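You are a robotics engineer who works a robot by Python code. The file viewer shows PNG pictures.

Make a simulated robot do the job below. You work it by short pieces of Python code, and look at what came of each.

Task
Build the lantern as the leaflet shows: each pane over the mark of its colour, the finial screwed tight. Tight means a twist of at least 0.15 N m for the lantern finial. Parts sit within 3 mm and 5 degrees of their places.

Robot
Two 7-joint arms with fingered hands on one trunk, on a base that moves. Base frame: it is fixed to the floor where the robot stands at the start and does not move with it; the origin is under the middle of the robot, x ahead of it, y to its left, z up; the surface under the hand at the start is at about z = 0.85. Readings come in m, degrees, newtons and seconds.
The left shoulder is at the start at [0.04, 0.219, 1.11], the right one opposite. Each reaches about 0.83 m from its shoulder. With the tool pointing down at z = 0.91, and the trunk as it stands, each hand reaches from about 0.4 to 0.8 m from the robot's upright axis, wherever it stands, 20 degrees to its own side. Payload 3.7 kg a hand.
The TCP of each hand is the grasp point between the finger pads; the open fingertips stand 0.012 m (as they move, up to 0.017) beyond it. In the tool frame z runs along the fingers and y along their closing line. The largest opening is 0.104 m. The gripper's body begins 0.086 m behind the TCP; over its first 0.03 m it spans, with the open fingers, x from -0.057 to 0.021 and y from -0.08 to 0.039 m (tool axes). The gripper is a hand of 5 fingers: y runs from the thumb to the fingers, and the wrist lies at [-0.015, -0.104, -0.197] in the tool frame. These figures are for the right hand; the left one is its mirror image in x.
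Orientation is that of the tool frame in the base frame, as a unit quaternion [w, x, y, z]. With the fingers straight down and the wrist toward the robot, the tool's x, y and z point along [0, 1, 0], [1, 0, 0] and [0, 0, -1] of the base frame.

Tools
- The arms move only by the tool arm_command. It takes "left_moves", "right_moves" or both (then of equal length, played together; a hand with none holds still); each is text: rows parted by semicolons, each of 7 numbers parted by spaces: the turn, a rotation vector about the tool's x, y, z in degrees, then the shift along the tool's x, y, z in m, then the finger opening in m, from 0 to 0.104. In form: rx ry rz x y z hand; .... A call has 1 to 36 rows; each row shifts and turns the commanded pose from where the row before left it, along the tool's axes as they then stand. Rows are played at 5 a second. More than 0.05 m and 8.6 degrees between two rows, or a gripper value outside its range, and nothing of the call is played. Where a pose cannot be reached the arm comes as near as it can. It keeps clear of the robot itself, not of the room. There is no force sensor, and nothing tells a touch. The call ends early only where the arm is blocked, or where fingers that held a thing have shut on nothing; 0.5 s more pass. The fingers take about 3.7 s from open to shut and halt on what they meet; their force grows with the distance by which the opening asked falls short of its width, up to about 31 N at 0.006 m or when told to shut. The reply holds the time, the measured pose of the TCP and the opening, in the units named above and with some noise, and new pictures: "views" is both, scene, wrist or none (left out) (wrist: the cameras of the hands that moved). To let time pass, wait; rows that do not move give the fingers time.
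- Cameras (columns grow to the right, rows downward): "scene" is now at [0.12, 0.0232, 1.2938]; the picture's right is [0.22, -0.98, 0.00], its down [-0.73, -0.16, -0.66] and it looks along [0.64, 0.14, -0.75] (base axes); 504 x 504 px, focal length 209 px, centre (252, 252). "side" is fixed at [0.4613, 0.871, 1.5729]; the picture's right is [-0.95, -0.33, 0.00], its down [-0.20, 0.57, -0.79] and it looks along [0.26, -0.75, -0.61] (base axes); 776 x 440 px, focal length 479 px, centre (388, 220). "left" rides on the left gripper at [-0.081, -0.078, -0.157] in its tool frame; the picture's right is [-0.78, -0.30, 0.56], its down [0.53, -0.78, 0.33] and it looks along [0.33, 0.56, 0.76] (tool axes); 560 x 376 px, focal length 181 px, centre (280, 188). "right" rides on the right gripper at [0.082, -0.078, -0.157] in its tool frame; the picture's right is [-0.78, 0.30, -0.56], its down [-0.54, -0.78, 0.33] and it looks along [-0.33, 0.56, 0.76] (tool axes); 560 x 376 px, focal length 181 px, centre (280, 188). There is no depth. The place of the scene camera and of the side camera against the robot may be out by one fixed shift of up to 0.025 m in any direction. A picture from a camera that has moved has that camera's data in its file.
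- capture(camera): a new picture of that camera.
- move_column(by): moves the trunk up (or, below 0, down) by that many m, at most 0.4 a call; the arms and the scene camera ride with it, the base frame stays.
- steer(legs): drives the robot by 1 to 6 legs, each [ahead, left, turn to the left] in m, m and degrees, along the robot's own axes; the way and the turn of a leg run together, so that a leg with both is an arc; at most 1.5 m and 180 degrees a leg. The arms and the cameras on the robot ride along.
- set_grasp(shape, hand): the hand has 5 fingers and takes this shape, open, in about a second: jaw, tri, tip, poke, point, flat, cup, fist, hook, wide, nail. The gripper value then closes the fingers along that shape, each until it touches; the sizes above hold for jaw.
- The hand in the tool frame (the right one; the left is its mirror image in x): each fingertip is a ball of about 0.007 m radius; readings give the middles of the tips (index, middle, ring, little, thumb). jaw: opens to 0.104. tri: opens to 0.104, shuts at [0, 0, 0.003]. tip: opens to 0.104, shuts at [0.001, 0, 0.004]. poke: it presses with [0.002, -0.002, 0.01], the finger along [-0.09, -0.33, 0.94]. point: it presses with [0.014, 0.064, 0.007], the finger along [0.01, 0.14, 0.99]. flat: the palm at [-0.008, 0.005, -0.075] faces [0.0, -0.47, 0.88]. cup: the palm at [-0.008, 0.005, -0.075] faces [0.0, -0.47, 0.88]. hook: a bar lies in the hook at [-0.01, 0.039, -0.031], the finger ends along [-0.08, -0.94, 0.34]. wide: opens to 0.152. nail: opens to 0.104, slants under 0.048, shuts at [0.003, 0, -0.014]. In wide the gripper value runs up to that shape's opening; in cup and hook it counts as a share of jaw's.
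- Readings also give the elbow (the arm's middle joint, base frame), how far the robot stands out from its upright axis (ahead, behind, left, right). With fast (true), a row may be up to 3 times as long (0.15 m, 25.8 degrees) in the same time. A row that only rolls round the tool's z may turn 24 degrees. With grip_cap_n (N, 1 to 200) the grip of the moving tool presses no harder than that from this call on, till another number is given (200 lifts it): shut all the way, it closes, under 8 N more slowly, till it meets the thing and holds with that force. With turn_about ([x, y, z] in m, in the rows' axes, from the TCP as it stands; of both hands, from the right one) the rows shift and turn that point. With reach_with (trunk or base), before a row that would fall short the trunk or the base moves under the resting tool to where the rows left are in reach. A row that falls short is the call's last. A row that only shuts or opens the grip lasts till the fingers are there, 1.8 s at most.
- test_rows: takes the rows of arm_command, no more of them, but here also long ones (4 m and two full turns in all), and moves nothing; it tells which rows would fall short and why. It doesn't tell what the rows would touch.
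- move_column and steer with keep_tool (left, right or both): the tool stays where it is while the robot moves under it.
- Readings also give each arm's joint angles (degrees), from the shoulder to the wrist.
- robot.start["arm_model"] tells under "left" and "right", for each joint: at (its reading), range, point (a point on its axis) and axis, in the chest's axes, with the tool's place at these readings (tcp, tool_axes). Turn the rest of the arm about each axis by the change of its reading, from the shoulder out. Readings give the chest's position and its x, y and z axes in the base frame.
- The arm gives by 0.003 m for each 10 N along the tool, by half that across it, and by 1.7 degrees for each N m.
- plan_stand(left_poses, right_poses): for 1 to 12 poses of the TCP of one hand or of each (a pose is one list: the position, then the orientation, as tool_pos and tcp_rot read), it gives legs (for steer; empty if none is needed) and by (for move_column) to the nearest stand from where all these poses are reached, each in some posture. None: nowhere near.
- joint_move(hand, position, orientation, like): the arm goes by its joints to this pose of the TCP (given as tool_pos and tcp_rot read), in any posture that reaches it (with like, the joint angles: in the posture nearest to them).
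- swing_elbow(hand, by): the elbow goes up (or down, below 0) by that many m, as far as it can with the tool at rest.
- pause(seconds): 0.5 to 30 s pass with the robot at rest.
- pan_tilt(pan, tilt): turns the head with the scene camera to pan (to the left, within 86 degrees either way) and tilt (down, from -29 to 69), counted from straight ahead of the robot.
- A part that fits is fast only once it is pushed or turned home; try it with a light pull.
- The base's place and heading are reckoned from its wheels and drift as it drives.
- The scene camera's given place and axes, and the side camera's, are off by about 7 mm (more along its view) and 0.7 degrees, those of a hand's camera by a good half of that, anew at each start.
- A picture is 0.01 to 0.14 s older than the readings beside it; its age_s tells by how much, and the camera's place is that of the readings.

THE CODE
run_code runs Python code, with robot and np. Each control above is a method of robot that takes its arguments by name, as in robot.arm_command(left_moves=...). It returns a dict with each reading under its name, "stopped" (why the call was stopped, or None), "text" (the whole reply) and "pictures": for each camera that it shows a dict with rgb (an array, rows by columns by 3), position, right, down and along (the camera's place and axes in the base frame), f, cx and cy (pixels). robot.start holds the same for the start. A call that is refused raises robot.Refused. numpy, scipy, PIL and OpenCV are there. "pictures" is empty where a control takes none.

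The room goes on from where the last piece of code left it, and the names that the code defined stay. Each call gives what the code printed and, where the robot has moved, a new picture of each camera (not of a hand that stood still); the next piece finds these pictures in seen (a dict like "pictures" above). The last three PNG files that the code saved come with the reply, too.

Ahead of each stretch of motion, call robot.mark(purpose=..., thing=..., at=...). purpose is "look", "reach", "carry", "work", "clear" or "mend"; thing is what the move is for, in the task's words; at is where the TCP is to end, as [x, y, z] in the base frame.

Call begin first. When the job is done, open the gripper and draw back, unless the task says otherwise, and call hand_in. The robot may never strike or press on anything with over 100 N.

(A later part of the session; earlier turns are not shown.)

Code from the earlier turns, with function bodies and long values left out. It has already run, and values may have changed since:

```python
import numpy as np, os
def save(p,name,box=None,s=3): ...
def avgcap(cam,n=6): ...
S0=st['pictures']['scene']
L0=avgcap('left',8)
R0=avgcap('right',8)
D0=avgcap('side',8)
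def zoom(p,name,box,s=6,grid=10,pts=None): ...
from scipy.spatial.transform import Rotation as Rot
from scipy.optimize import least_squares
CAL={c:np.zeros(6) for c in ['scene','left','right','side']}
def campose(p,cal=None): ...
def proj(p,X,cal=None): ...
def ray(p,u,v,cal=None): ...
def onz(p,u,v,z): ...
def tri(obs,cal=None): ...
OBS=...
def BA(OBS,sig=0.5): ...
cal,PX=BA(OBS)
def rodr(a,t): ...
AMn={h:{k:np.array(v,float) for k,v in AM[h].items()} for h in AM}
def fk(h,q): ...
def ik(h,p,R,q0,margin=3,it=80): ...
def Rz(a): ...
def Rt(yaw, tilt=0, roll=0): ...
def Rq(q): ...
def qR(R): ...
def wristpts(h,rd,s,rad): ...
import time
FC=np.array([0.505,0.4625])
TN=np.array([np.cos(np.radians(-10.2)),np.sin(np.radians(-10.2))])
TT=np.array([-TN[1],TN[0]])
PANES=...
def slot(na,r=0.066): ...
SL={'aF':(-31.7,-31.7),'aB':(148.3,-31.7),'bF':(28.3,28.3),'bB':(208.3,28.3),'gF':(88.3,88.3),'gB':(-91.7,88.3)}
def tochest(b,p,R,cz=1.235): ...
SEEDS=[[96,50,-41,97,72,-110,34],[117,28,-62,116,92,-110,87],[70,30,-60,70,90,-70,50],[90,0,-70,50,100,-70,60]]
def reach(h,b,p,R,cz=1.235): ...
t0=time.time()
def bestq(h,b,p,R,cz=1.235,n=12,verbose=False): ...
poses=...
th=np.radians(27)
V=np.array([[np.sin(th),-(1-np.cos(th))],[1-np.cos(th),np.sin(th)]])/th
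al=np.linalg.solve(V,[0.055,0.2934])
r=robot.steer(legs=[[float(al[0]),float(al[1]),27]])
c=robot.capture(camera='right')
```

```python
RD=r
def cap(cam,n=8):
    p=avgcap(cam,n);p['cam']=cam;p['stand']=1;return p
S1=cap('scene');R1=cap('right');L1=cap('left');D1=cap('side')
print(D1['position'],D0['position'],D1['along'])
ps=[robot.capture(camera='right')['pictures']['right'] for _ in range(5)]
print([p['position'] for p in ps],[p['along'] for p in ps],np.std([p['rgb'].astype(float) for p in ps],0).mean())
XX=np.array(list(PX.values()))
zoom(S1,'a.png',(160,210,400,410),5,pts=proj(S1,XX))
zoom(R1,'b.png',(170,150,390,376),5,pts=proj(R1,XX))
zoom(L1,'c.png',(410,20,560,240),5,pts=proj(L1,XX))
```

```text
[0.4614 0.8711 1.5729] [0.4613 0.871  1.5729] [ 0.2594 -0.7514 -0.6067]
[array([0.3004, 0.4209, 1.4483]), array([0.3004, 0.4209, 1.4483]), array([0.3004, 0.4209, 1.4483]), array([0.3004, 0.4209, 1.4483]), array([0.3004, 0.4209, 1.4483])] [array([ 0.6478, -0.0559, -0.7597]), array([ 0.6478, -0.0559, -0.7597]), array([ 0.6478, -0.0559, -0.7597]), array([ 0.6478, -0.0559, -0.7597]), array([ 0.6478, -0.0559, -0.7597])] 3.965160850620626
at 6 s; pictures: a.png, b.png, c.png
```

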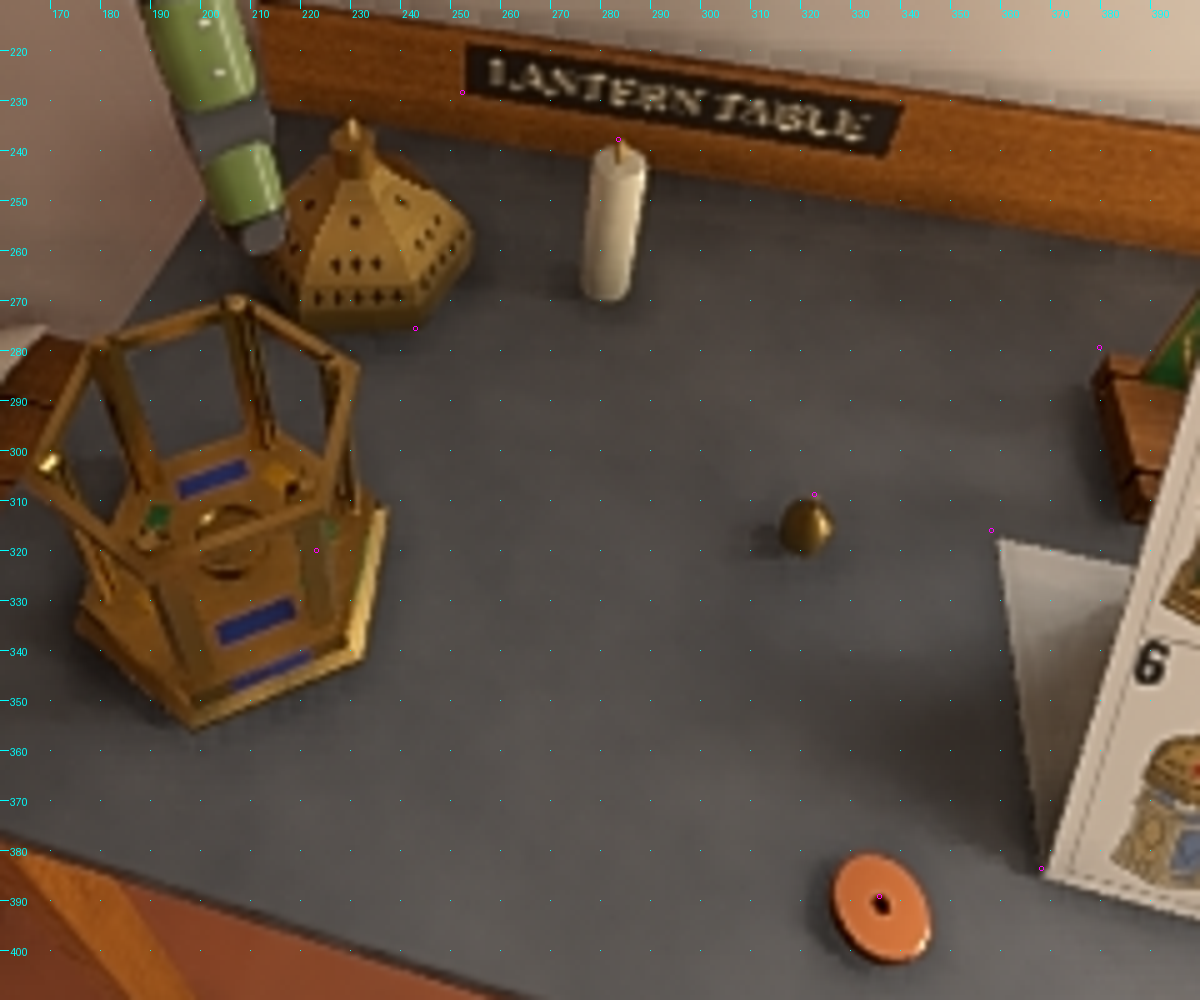

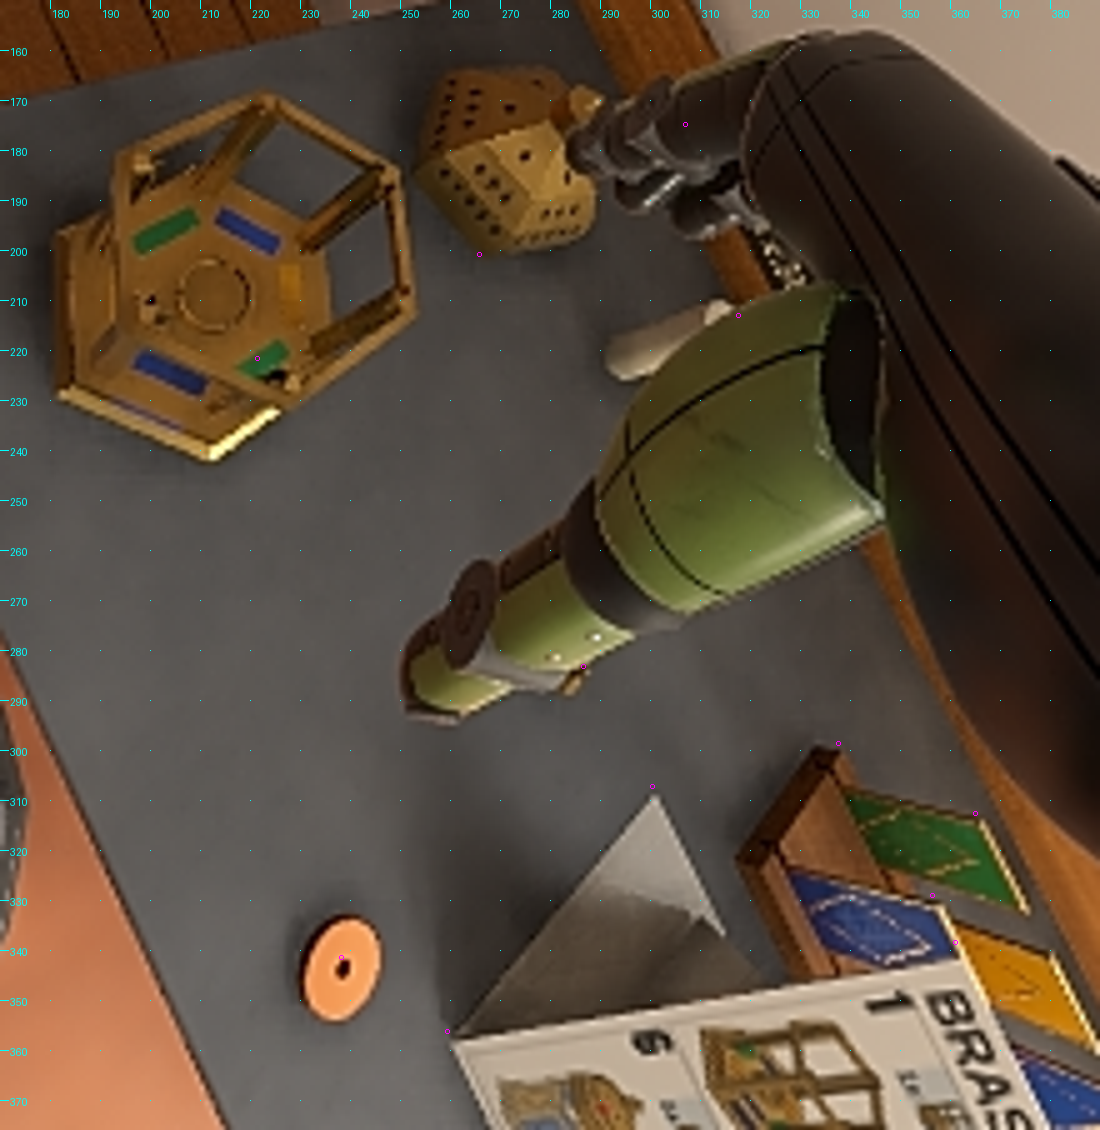

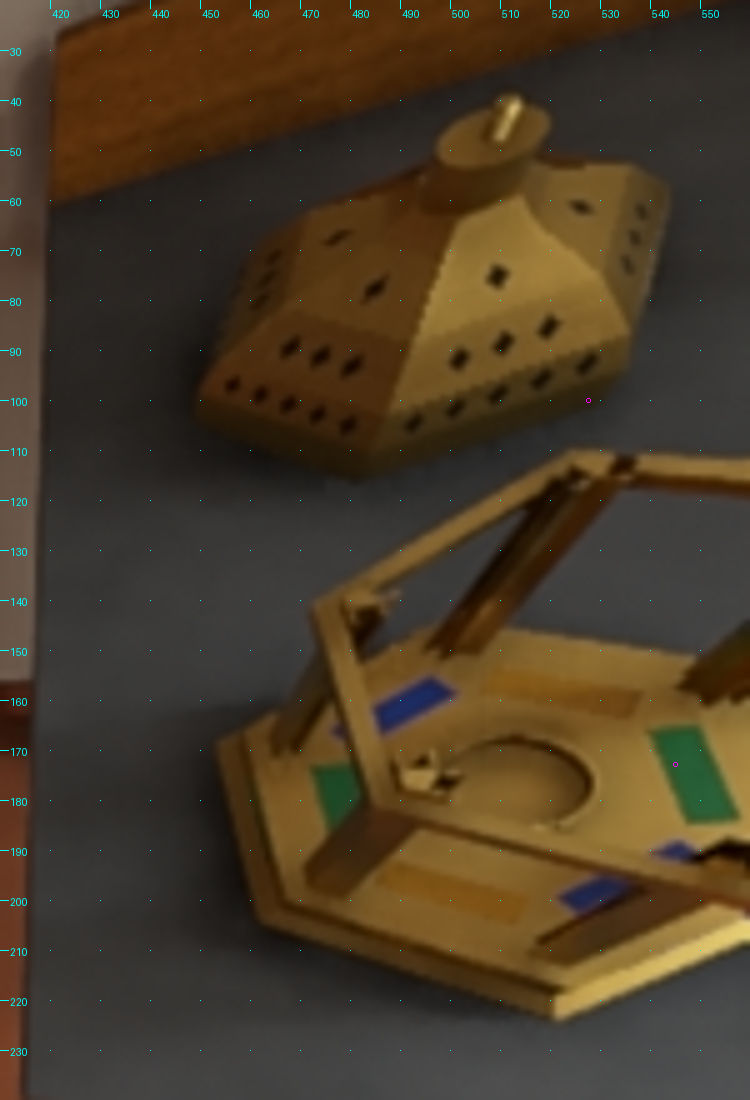

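```python
CAL['st0']=np.zeros(6)
def campose(p,cal=None):
    cal=CAL if cal is None else cal
    if 'R' not in p:
        R=np.array([p['right'],p['down'],p['along']]).T
        U,_,Vt=np.linalg.svd(R); p['R']=U@Vt
    R=p['R'];e=cal[p['cam']]
    c=p['position']+R@e[:3]; R=R@Rot.from_rotvec(e[3:6]).as_matrix()
    if p['stand']==0 and p['cam']!='side':
        e=cal['st0'];Q=Rot.from_rotvec(e[3:6]).as_matrix();c=Q@c+e[:3];R=Q@R
    if 'adj' in p:
        e=p['adj'];c=c+R@e[:3];R=R@Rot.from_rotvec(e[3:6]).as_matrix()
    return c,R
def add(n,*o): OBS.setdefault(n,[]).extend(o)
OBS['m4']=[o for o in OBS.pop('greenmark') if o[0] is not S0]
add('washer',(S1,336.4,390.8),(R1,238.6,343.6))
add('fintip',(S1,323,310),(R1,286.7,284.5))
add('wick',(S1,284,238.5))
add('leafBL',(S1,368.4,385.3),(R1,260,358))
add('leafback',(S1,359.3,317.5),(R1,301,308.6))
add('leafTL',(R1,362,341))
add('rackc',(S1,381.5,281),(R1,338,300))
add('g1TL',(R1,365.8,314));add('b1TL',(R1,357.7,331.2))
add('g1TR',(R1,375,332.3),(D0,447.2,145))
add('a1TL',(R1,380,340.8),(D0,451.5,139.7))
add('signBL',(S1,253,229))
add('roofc',(S1,243.3,276))
add('stud',(S0,178.3,156.3),(D0,290.8,318.3),(S1,230.6,234),(L1,512.5,40.2))
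add('r0',(D0,392.8,360.5),(S1,207,268.6),(R1,250,184.3),(L1,524,109.8))
add('r1',(D0,404.5,417),(S1,177.5,278.5),(R1,222,168.3),(L1,472.2,140.6))
add('r2',(D0,472,436.5),(S1,164,303.3),(R1,193.3,180.3),(L1,484.5,180.5),(S0,81,200))
add('r3',(D0,517,398),(S0,93,215.7),(L0,281.3,300))
add('r4',(D0,493.8,344.8),(S0,133.3,209.5),(R1,227.5,231.3))
add('r5',(D0,437,329),(S0,153.3,190.5),(L0,291,222),(S1,232,282.5),(R1,253.3,212.5))
add('m0',(S1,202.3,305.8),(R1,219.5,196));add('m1',(R1,203,196),(S0,122.2,228.3));add('m2',(L1,500,198.5))
add('m3',(S1,211,334),(R1,204,224.5),(S0,135,242.2));add('m4',(L1,548.8,174.7));add('m5',(L1,522.5,158.5))
FP=np.array([0.505,0.4625,np.radians(-1.7),0.0875,1.0,0.049,0.877])
def fpt(n,fp):
    k=int(n[1])
    if n[0]=='r': a=fp[2]+k*np.pi/3;return np.array([fp[0]+fp[3]*np.cos(a),fp[1]+fp[3]*np.sin(a),fp[4]])
    a=fp[2]+(k+.5)*np.pi/3;return np.array([fp[0]+fp[5]*np.cos(a),fp[1]+fp[5]*np.sin(a),fp[6]])
isf=lambda n: len(n)==2 and n[0] in 'rm' and n[1].isdigit()
PR={'scene':[.015]*3+[.012]*3,'side':[.015]*3+[.012]*3,'left':[.003]*3+[.006]*3,'right':[.003]*3+[.006]*3,'st0':[.01,.01,.0005,.0005,.0005,.02]}
def BA(OBS,sig=0.4,thr=0.8):
    global FP
    names=[n for n in OBS if not isf(n)]; cams=list(CAL);nc=6*len(cams)
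    X0=np.array([tri(OBS[n]) for n in names])
    pics={}
    for n in OBS:
        for p,u,v in OBS[n]: pics.setdefault(id(p),[p,[],[]]);pics[id(p)][1].append(n);pics[id(p)][2].append((u,v))
    def un(x):
        cal={c:x[6*i:6*i+6] for i,c in enumerate(cams)};fp=x[nc:nc+7]
        X=dict(zip(names,x[nc+7:].reshape(-1,3)))
        for n in OBS:
            if isf(n): X[n]=fpt(n,fp)
        return cal,fp,X
    def f(x):
        cal,fp,X=un(x);r=[]
        for p,ns,uv in pics.values(): r.append(((proj(p,np.array([X[n] for n in ns]),cal)-uv)/sig).ravel())
        for c in cams: r.append(cal[c]/PR[c])
        return np.concatenate(r)
    s=least_squares(f,np.r_[np.concatenate([CAL[c] for c in cams]),FP,X0.ravel()],loss='soft_l1',x_scale=0.01)
    cal,fp,X=un(s.x);sd=np.sqrt(np.diag(np.linalg.inv(s.jac.T@s.jac)))
    for n in OBS:
        e=[(p['cam'],p['stand'],np.round(proj(p,X[n],cal)[0]-[u,v],1).tolist()) for p,u,v in OBS[n]]
        print(n,X[n],[x for x in e if np.hypot(*x[2])>thr])
    for i,c in enumerate(cams): print(c,cal[c][:3],np.degrees(cal[c][3:]),'sd',sd[6*i:6*i+3],np.degrees(sd[6*i+3:6*i+6]))
    print('FP',fp,np.degrees(fp[2]),sd[nc:nc+7])
    FP=fp;CAL.update(cal);return X
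PX=BA(OBS)
def circ(c,r,z,n=24):
    t=np.linspace(0,2*np.pi,n,endpoint=False);return np.stack([c[0]+r*np.cos(t),c[1]+r*np.sin(t),np.full(n,z)],1)
cp=np.vstack([circ(PX['wick'],0.0175,z) for z in (0.851,0.977)])
zoom(D1,'a.png',(320,235,370,310),12,pts=proj(D1,cp))
zoom(R0,'b.png',(165,25,215,95),12,pts=proj(R0,cp))
```

```text
washer [0.3532 0.113  0.8537] [('scene', 0, [-0.3, -0.9])]
fintip [0.5562 0.1152 0.8854] [('left', 0, [0.3, 0.9])]
wick [0.7669 0.2347 0.9888] []
leafBL [0.3737 0.0278 0.8463] [('scene', 0, [-0.1, -1.3])]
leafTR [ 0.4472 -0.4209  1.1047] []
leafBR [ 0.2992 -0.3943  0.8397] []
leafTL [ 0.5227 -0.0001  1.1084] []
leafback [ 0.5636 -0.0051  0.8476] []
roofc [0.7082 0.3757 0.8468] []
rackc [ 0.702  -0.1136  0.871 ] []
g1TL [ 0.673  -0.1214  0.998 ] []
b1TL [ 0.6051 -0.109   0.9982] []
signBL [0.9496 0.3573 0.8949] []
m4 [0.5043 0.4117 0.8726] []
g1TR [ 0.6607 -0.1849  0.9979] []
a1TL [ 0.657  -0.2173  0.9971] []
stud [0.7779 0.4257 0.9857] []
r0 [0.5938 0.46   0.9966] [('scene', 1, [1.6, 0.4])]
r1 [0.5521 0.5375 0.9966] [('right', 1, [0.5, -0.9])]
r2 [0.4641 0.5401 0.9966] [('side', 0, [-0.0, 2.4]), ('scene', 1, [0.3, 1.9]), ('scene', 0, [-0.6, 0.7])]
r3 [0.4179 0.4653 0.9966] []
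r4 [0.4596 0.3878 0.9966] []
r5 [0.5475 0.3852 0.9966] []
m0 [0.5507 0.4868 0.8726] []
m1 [0.5073 0.5136 0.8726] []
m2 [0.4625 0.4894 0.8726] []
m3 [0.4609 0.4385 0.8726] []
m5 [0.5492 0.4359 0.8726] []
scene [ 0.0051 -0.0045 -0.0075] [ 0.751  -0.1019  0.1544] sd [0.0021 0.0027 0.0026] [0.1527 0.2148 0.1902]
left [-0.0027  0.0016  0.0084] [-0.031   0.0758  0.2602] sd [0.0029 0.0025 0.0037] [0.205  0.1558 0.1945]
right [-0.0064 -0.0017 -0.0012] [ 0.2381 -0.0608  0.7075] sd [0.0025 0.0022 0.0029] [0.1741 0.1747 0.1958]
side [ 0.0039 -0.0098  0.002 ] [-0.2645  0.1005  0.9198] sd [0.0044 0.0046 0.0042] [0.1802 0.2093 0.2085]
st0 [-0.0045 -0.0021  0.0003] [ 0.0018 -0.0041 -0.2199] sd [0.0016 0.0026 0.0006] [0.0284 0.0283 0.1024]
FP [ 0.5058  0.4627 -0.0298  0.088   0.9966  0.051   0.8726] -1.708832734363578 [0.003  0.0022 0.0048 0.0007 0.005  0.0005 0.0057]
at 6 s; pictures: a.png, b.png
```

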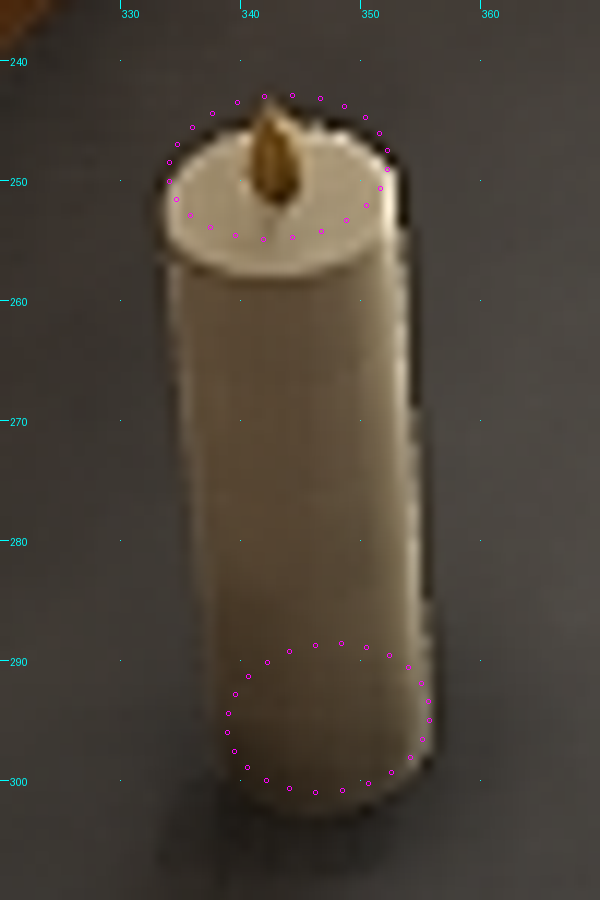

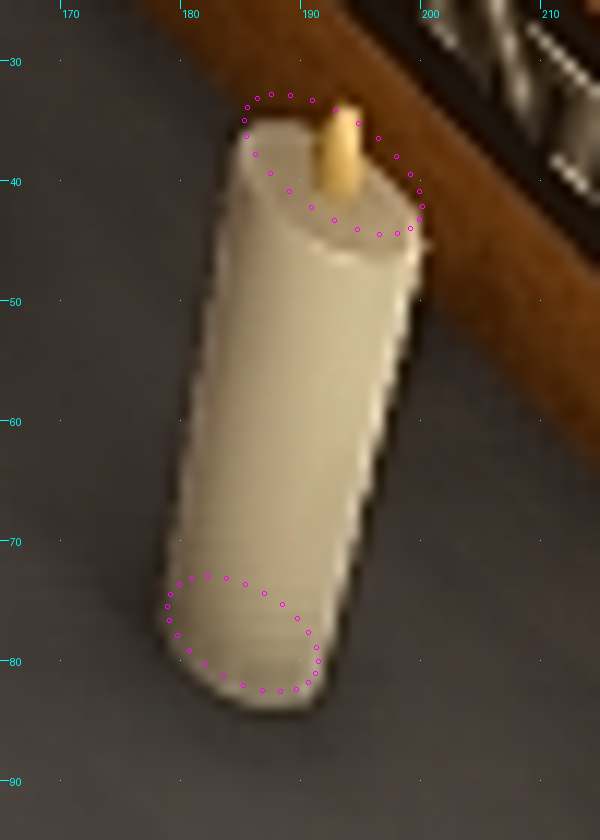

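```python
from scipy.spatial.transform import Slerp
def meas(h,rd=None):
    rd=RD if rd is None else rd
    return np.array(rd[h+'_tool_pos'],float),Rq(rd[h+'_tcp_rot'])
CMD={h:list(meas(h))+[0.104] for h in ('left','right')}
def plan(h,wps,v=0.04,w=7.0,n=None,ease=True):
    """wps: (pos,R,open[,blend[,v]]) -> list of poses, one per row"""
    P=[CMD[h][0]]+[np.array(x[0],float) for x in wps];Rs=[CMD[h][1]]+[x[1] for x in wps]
    op=[CMD[h][2]]+[x[2] for x in wps];bl=[0]+[x[3] if len(x)>3 else 0.03 for x in wps];vs=[v]+[x[4] if len(x)>4 else v for x in wps]
    m=len(wps);sl=Slerp(np.arange(m+1),Rot.from_matrix(np.array(Rs)));P=np.array(P)
    L=np.linalg.norm(np.diff(P,axis=0),axis=1)+1e-9
    U=np.linspace(0,m,200*m+1);X=np.stack([np.interp(U,np.arange(m+1),P[:,i]) for i in range(3)],1)
    for k in range(1,m):
        if bl[k]<=0: continue
        a=min(.5,bl[k]/L[k-1]);b=min(.5,bl[k]/L[k]);A=P[k]+(P[k-1]-P[k])*a;B=P[k]+(P[k+1]-P[k])*b
        I=np.where((U>=k-a)&(U<=k+b))[0];t=np.where(U[I]<k,(U[I]-(k-a))/a*.5,.5+(U[I]-k)/b*.5)[:,None]
        X[I]=(1-t)**2*A+2*t*(1-t)*P[k]+t**2*B
    RR=sl(U);seg=np.clip(np.ceil(U[1:]-1e-9).astype(int),1,m)
    c=np.maximum(np.linalg.norm(np.diff(X,axis=0),axis=1)/np.array(vs)[seg],np.degrees((RR[1:]*RR[:-1].inv()).magnitude())/w)+1e-9
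    C=np.r_[0,np.cumsum(c)]
    N=max(1,int(np.ceil(C[-1]+(1.8 if ease and C[-1]>1 else 0)-1e-6))) if n is None else n
    wt=np.ones(N)
    if ease and N>=3:
        wt[0]=wt[-1]=.35
        if N>=5: wt[1]=wt[-2]=.75
    u=np.interp(np.cumsum(wt)/wt.sum()*C[-1],C,U);u[-1]=m
    return [(np.array([np.interp(x,U,X[:,i]) for i in range(3)]),sl(x).as_matrix(),op[int(np.clip(np.ceil(x-1e-9),1,m))]) for x in u]
def rows(h,poses):
    p,R=CMD[h][:2];out=[]
    for q,Q,o in poses:
        out.append(' '.join(['%.4f'%x for x in np.degrees(Rot.from_matrix(R.T@Q).as_rotvec())]+['%.6f'%x for x in R.T@(q-p)]+['%.4f'%o]));p,R=q,Q
    return '; '.join(out)
def show(h):
    p,R=meas(h)
    print(h,'t',RD['time'],'pos',p,'err mm',np.round((p-CMD[h][0])*1e3,1),'rot err',np.round(np.degrees(Rot.from_matrix(R@CMD[h][1].T).as_rotvec()),2),'w',RD[h+'_width'],'q',RD[h+'_joint angles'],'elbow',RD[h+'_elbow'],'chest z',RD['chest position'][2])
def play(right=None,left=None,test=False,quiet=False,**kw):
    global RD
    a={}
    if right: a['right_moves']=rows('right',right)
    if left: a['left_moves']=rows('left',left)
    if test:
        print(len(right or left),robot.test_rows(**a)['text']);return
    RD=robot.arm_command(**a,**kw)
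    for h,ps in (('right',right),('left',left)):
        if ps:
            CMD[h]=list(ps[-1])
            if not quiet: show(h)
    if RD['stopped']:
        print('STOPPED',RD['stopped']);print(RD['text']);raise RuntimeError('stopped')
    return RD
def go(wps,h='right',v=0.04,w=7.0,n=None,ease=True,**kw): return play(**{h:plan(h,wps,v,w,n,ease)},**kw)
def fakecam(h,p,R):
    ref=R1 if h=='right' else L1;t,Q=meas(h,RD1)
    d=dict(ref);d.pop('R',None);M=R@Q.T
    d['position']=M@(ref['position']-t)+p
    for k in('right','down','along'): d[k]=M@ref[k]
    return d
RD1=RD
ringpts=np.array([fpt('r%d'%k,FP) for k in range(6)])
for p,y in [([0.40,0.68,0.95],-50),([0.42,0.67,0.96],-30),([0.41,0.68,0.97],-20)]:
    fc=fakecam('left',np.array(p),Rt(y));print(fc['position'],np.round(proj(fc,ringpts)).tolist(),np.round(proj(fc,[[.505,.4625,1.14],[.505,.4625,.87]])).tolist())
CAN=np.array([0.766,0.235])
Rc=Rt(15);pc=np.r_[CAN,1.04]+Rc@[0.0025,0,0]
pr=plan('right',[(pc+[-0.02,0.01,0.06],Rc,0.07,0.05),(pc,Rc,0.07)])
pl=plan('left',[([0.41,0.68,0.97],Rt(-25),0.104)],n=len(pr))
play(pr,pl,test=True)
```

```text
[0.2887 0.6875 1.1084] [[214.0, 68.0], [211.0, 101.0], [252.0, 88.0], [301.0, 23.0], [288.0, -6.0], [245.0, 23.0]] [[127.0, -111.0], [293.0, 109.0]]
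[0.3128 0.639  1.1184] [[268.0, 32.0], [256.0, 78.0], [304.0, 81.0], [392.0, 5.0], [389.0, -53.0], [320.0, -24.0]] [[203.0, -253.0], [345.0, 100.0]]
[0.3099 0.6308 1.1284] [[300.0, 12.0], [282.0, 63.0], [329.0, 74.0], [436.0, 1.0], [449.0, -73.0], [365.0, -48.0]] [[269.0, -322.0], [370.0, 93.0]]
14 every row is in reach
left fingertips at the last pose, as now bent (base frame): [[0.461, 0.648, 0.969], [0.469, 0.663, 0.968], [0.477, 0.678, 0.972], [0.481, 0.693, 0.991], [0.357, 0.703, 0.97]]
right fingertips at the last pose, as now bent (base frame): [[0.818, 0.254, 1.037], [0.824, 0.238, 1.036], [0.828, 0.221, 1.04], [0.83, 0.206, 1.059], [0.707, 0.218, 1.038]]
at 6 s; pictures: scene, side
```

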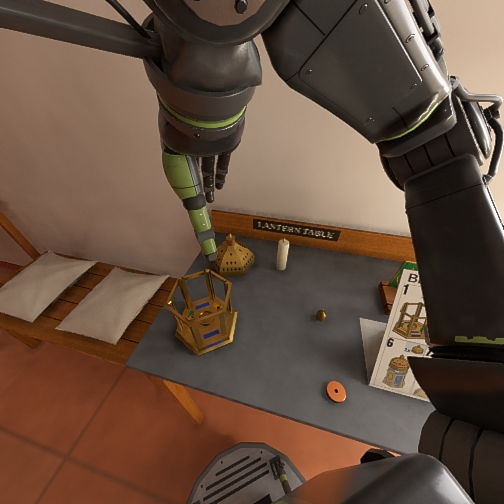

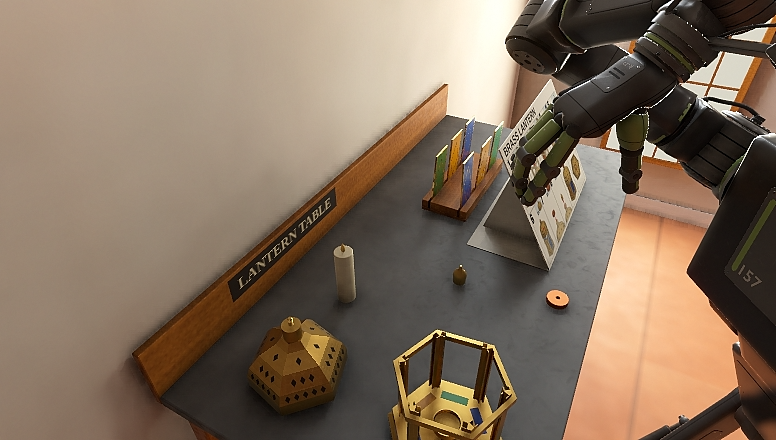

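```python
for p,y,t,ro in [([0.48,0.68,0.97],-15,-25,0),([0.48,0.68,0.98],-15,-30,-10),([0.48,0.68,0.98],-5,-25,-15),([0.47,0.68,0.98],0,-25,-25),([0.47,0.68,0.96],-5,-20,-20)]:
    R_=Rt(y,t,ro);fc=fakecam('left',np.array(p),R_);print(fc['position'],'wrist',p+R_@[.015,-.104,-.197],np.round(proj(fc,ringpts)).tolist(),np.round(proj(fc,[[.505,.4625,1.05],[.505,.4625,1.14],[.505,.4625,.87]])).tolist())
```

```text
[0.3269 0.6377 1.0809] wrist [0.3124 0.7404 1.1046] [[371.0, 59.0], [344.0, 99.0], [403.0, 99.0], [599.0, -10.0], [595.0, -66.0], [455.0, -1.0]] [[418.0, -27.0], [373.0, -212.0], [459.0, 142.0]]
[0.3199 0.6693 1.0885] wrist [0.3132 0.7754 1.0938] [[372.0, 98.0], [349.0, 126.0], [406.0, 129.0], [549.0, 72.0], [539.0, 37.0], [440.0, 64.0]] [[419.0, 38.0], [398.0, -85.0], [441.0, 176.0]]
[0.3339 0.6559 1.1049] wrist [0.3133 0.7603 1.105 ] [[397.0, 93.0], [366.0, 124.0], [427.0, 144.0], [609.0, 103.0], [611.0, 50.0], [483.0, 62.0]] [[466.0, 34.0], [479.0, -139.0], [453.0, 188.0]]
[0.3249 0.674  1.1082] wrist [0.303  0.7769 1.0921] [[396.0, 114.0], [367.0, 138.0], [420.0, 161.0], [568.0, 149.0], [573.0, 108.0], [473.0, 100.0]] [[463.0, 73.0], [493.0, -66.0], [435.0, 208.0]]
[0.3357 0.6702 1.0993] wrist [0.3184 0.775  1.0936] [[387.0, 82.0], [358.0, 110.0], [417.0, 130.0], [576.0, 100.0], [577.0, 55.0], [467.0, 59.0]] [[460.0, 24.0], [497.0, -167.0], [430.0, 178.0]]
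at 6 s; pictures: none, as the robot has not moved
```

```python
robot.mark(purpose="reach",thing="candle",at=[0.766,0.237,0.965])
RD=robot.set_grasp(shape='tri',hand='right');print(RD['right_fingertips'])
pr=plan('right',[(pc+[-0.02,0.01,0.06],Rc,0.07,0.05),(pc,Rc,0.07)])
pl=plan('left',[([0.475,0.68,0.98],Rt(-8,-28,-22),0.104)],n=len(pr))
play(pr,pl,test=True)
play(pr,pl)
print(RD['right_fingertips'])
S2=cap('scene');R2=cap('right');L2=cap('left',16);D2=cap('side');RD2=RD
XX=np.array(list(PX.values()))
def tips(h,rd=None):
    rd=RD if rd is None else rd
    p,R=meas(h,rd);return np.array(rd[h+'_fingertips'])@R.T+p
zoom(L2,'a.png',(310,60,560,280),5,pts=proj(L2,XX))
zoom(D2,'b.png',(280,130,440,310),6,pts=proj(D2,tips('right')))
```

```text
[[0.0097, 0.0582, 0.003], [-0.0092, 0.0592, 0.0045], [-0.025, -0.0072, -0.0523], [-0.036, -0.0086, -0.0572], [-0.0006, -0.0591, 0.0024]]
14 every row is in reach
left fingertips at the last pose, as now bent (base frame): [[0.526, 0.664, 1.009], [0.532, 0.679, 1.003], [0.537, 0.695, 1.002], [0.531, 0.717, 1.011], [0.425, 0.684, 0.953]]
right fingertips at the last pose, as now bent (base frame): [[0.818, 0.257, 1.037], [0.823, 0.24, 1.036], [0.764, 0.207, 1.092], [0.764, 0.196, 1.098], [0.707, 0.218, 1.038]]
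right t 11.0 pos [0.7653 0.2311 1.0403] err mm [-0.1 -6.3  0.3] rot err [0.07 0.09 0.11] w 0.072 q [91.0, 56.4, -89.9, 83.7, 65.4, -62.6, 44.6] elbow [0.4747, -0.0346, 1.2355] chest z 1.2301
left t 11.0 pos [0.4744 0.6764 0.983 ] err mm [-0.6 -3.6  3. ] rot err [ 0.18 -0.09  0.16] w 0.1037 q [34.3, 47.8, -34.1, 93.7, 97.1, -41.0, -23.3] elbow [0.0206, 0.7626, 1.0561] chest z 1.2301
[[0.0085, 0.0422, 0.0038], [-0.0089, 0.041, 0.0035], [-0.0251, -0.0065, -0.0559], [-0.0372, -0.0083, -0.0607], [0.0002, -0.0425, 0.0025]]
at 11 s; pictures: scene, right, left, side, a.png, b.png
```

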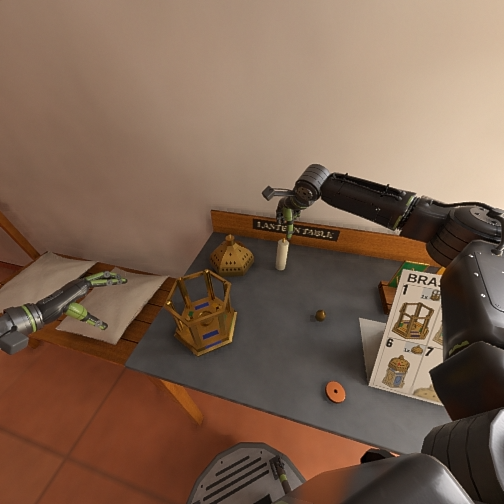

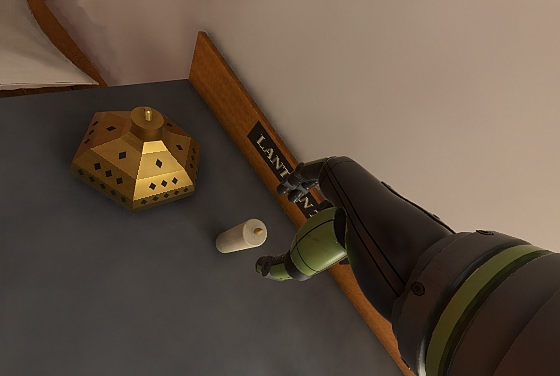

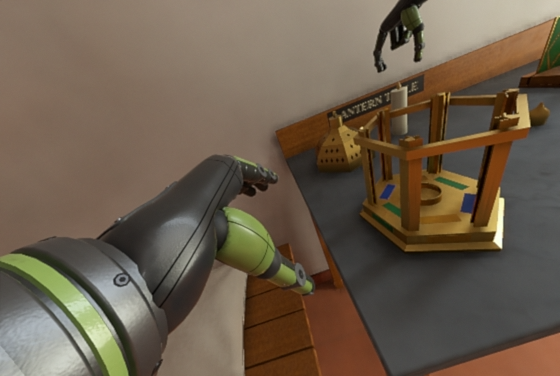

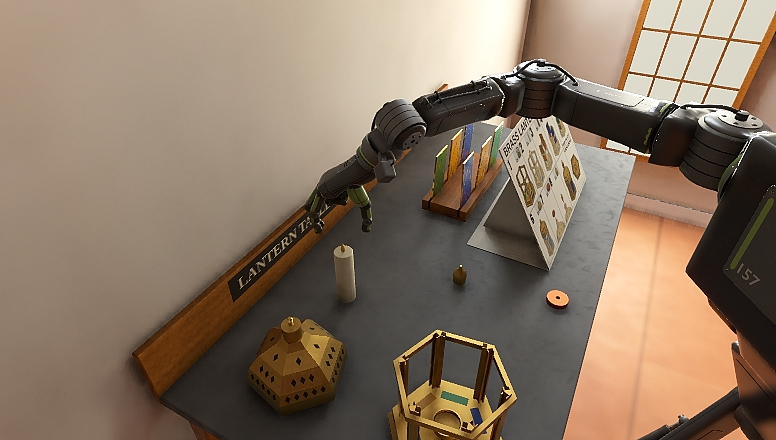

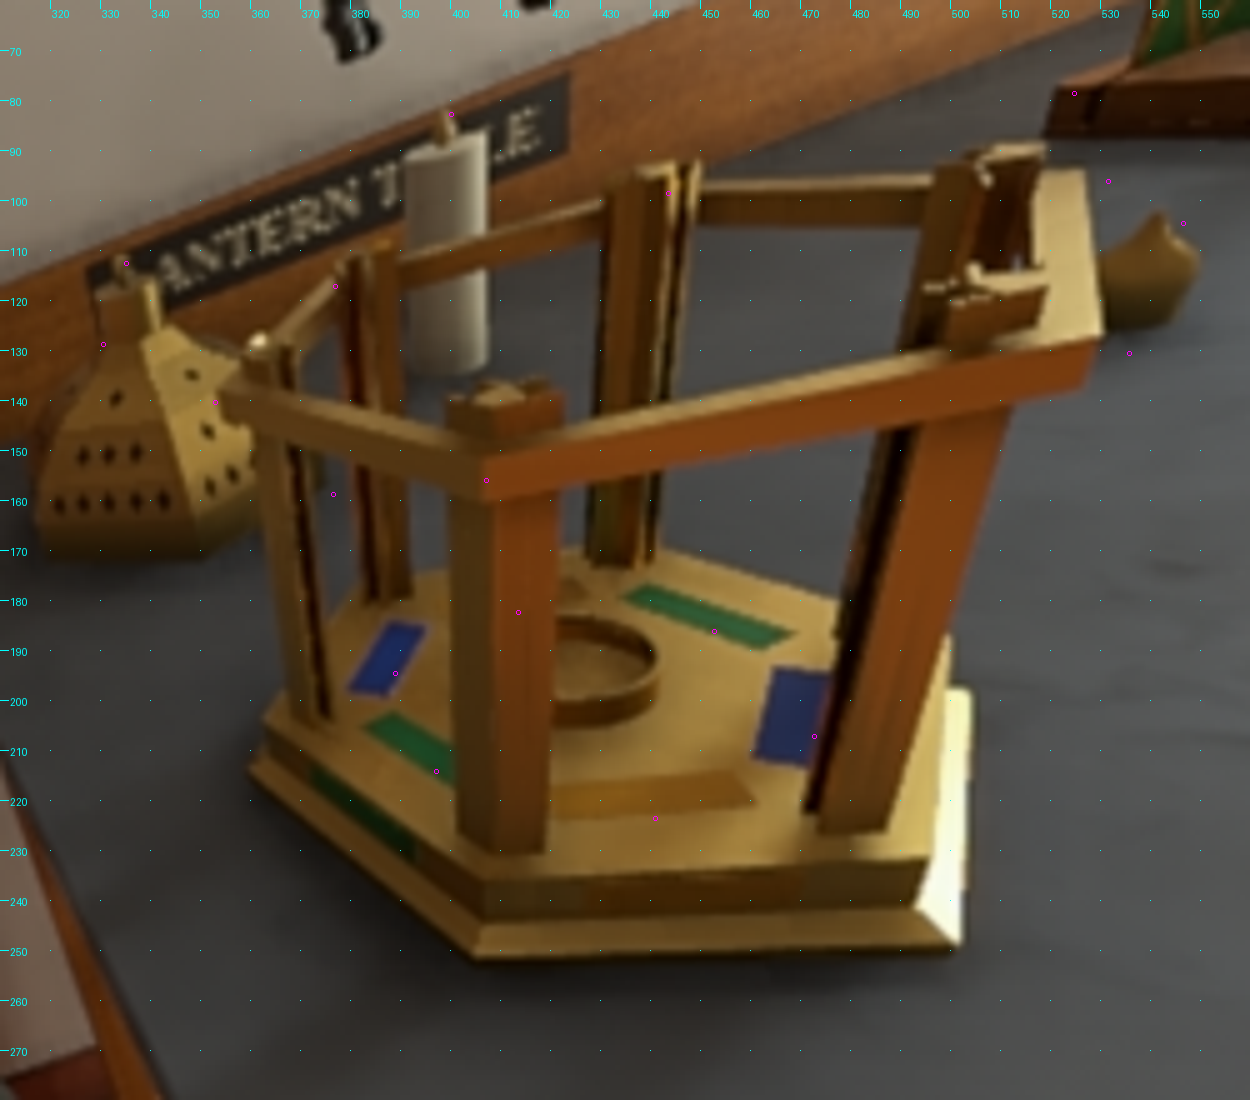

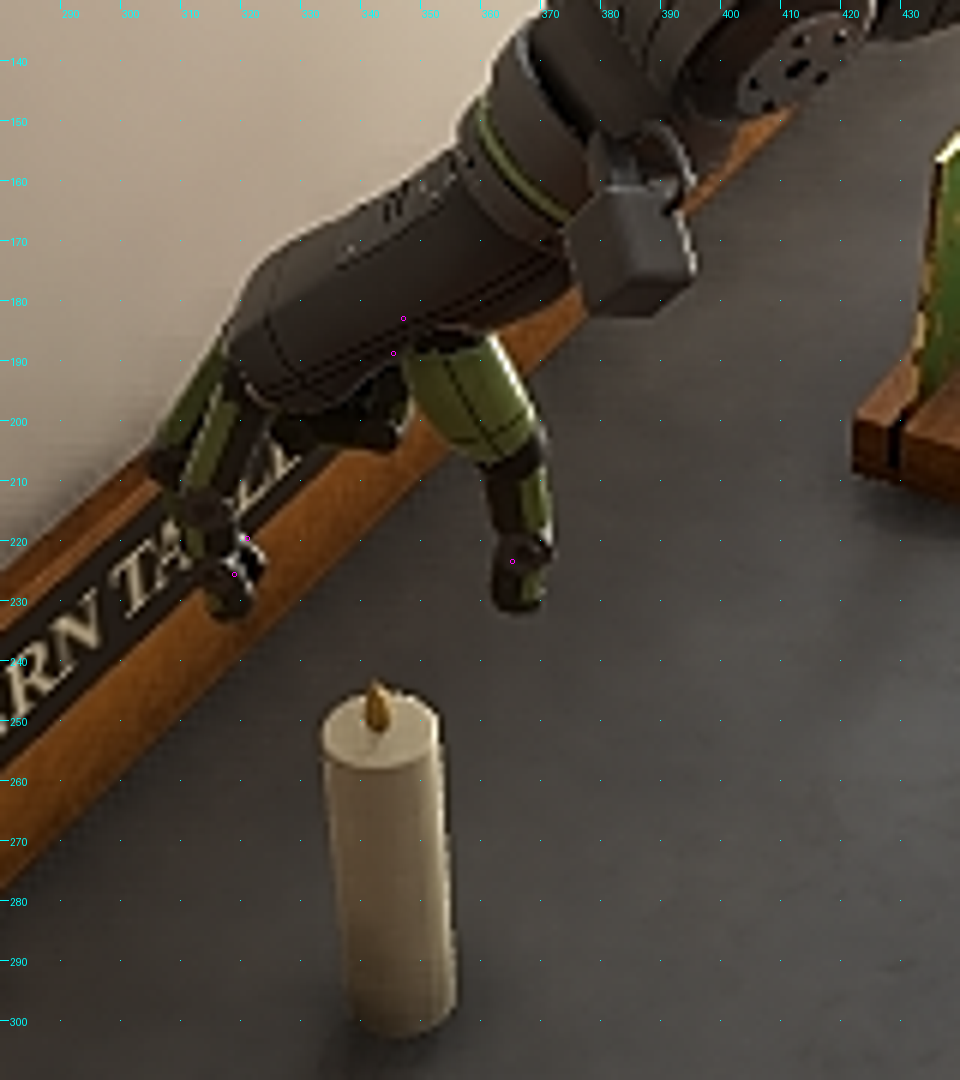

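```python
print(RD['text'])
zoom(R2,'a.png',(60,90,320,300),5,pts=proj(R2,np.vstack([XX,tips('right')])))
zoom(L2,'b.png',(360,0,440,100),10,pts=proj(L2,tips('right')))
zoom(S2,'c.png',(160,170,400,410),5,pts=proj(S2,np.vstack([XX,tips('right')])))
```

```text
time: 11.0
left_tool_pos: [0.4744, 0.6764, 0.983]
left_tcp_rot: [0.3, 0.749, 0.591, 0.018]
left_width: 0.1037
left_shape: jaw
left_fingertips: [[-0.0058, 0.0576, 0.0025], [0.011, 0.0586, 0.0039], [0.0287, 0.0603, -0.0002], [0.0434, 0.0569, -0.0189], [-0.0002, -0.0595, 0.0013]]
left_joint angles: [34.3, 47.8, -34.1, 93.7, 97.1, -41.0, -23.3]
left_elbow: [0.0206, 0.7626, 1.0561]
right_tool_pos: [0.7653, 0.2311, 1.0403]
right_tcp_rot: [-0.001, 0.608, 0.794, 0.0]
right_width: 0.072
right_shape: tri
right_fingertips: [[0.0085, 0.0422, 0.0038], [-0.0089, 0.041, 0.0035], [-0.0251, -0.0065, -0.0559], [-0.0372, -0.0083, -0.0607], [0.0002, -0.0425, 0.0025]]
right_joint angles: [91.0, 56.4, -89.9, 83.7, 65.4, -62.6, 44.6]
right_elbow: [0.4747, -0.0346, 1.2355]
left joints allow a turn about the tool's z of: [140.0, -10.0]
right joints allow a turn about the tool's z of: [100.0, -80.0]
trunk travel left (down, up): [-0.467, 0.004]
robot x, y, heading: [0.0599, 0.2845, 26.4]
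stands out: [0.68, 0.291, 0.524, 0.536]
chest position: [0.0608, 0.2872, 1.2301]
chest axes: [[0.8961, 0.4439, -0.0026], [-0.4439, 0.8961, 0.0003], [0.0025, 0.0009, 1.0]]
head pan, tilt: [-21.9, 42.1]
at 11 s; pictures: a.png, b.png, c.png
```

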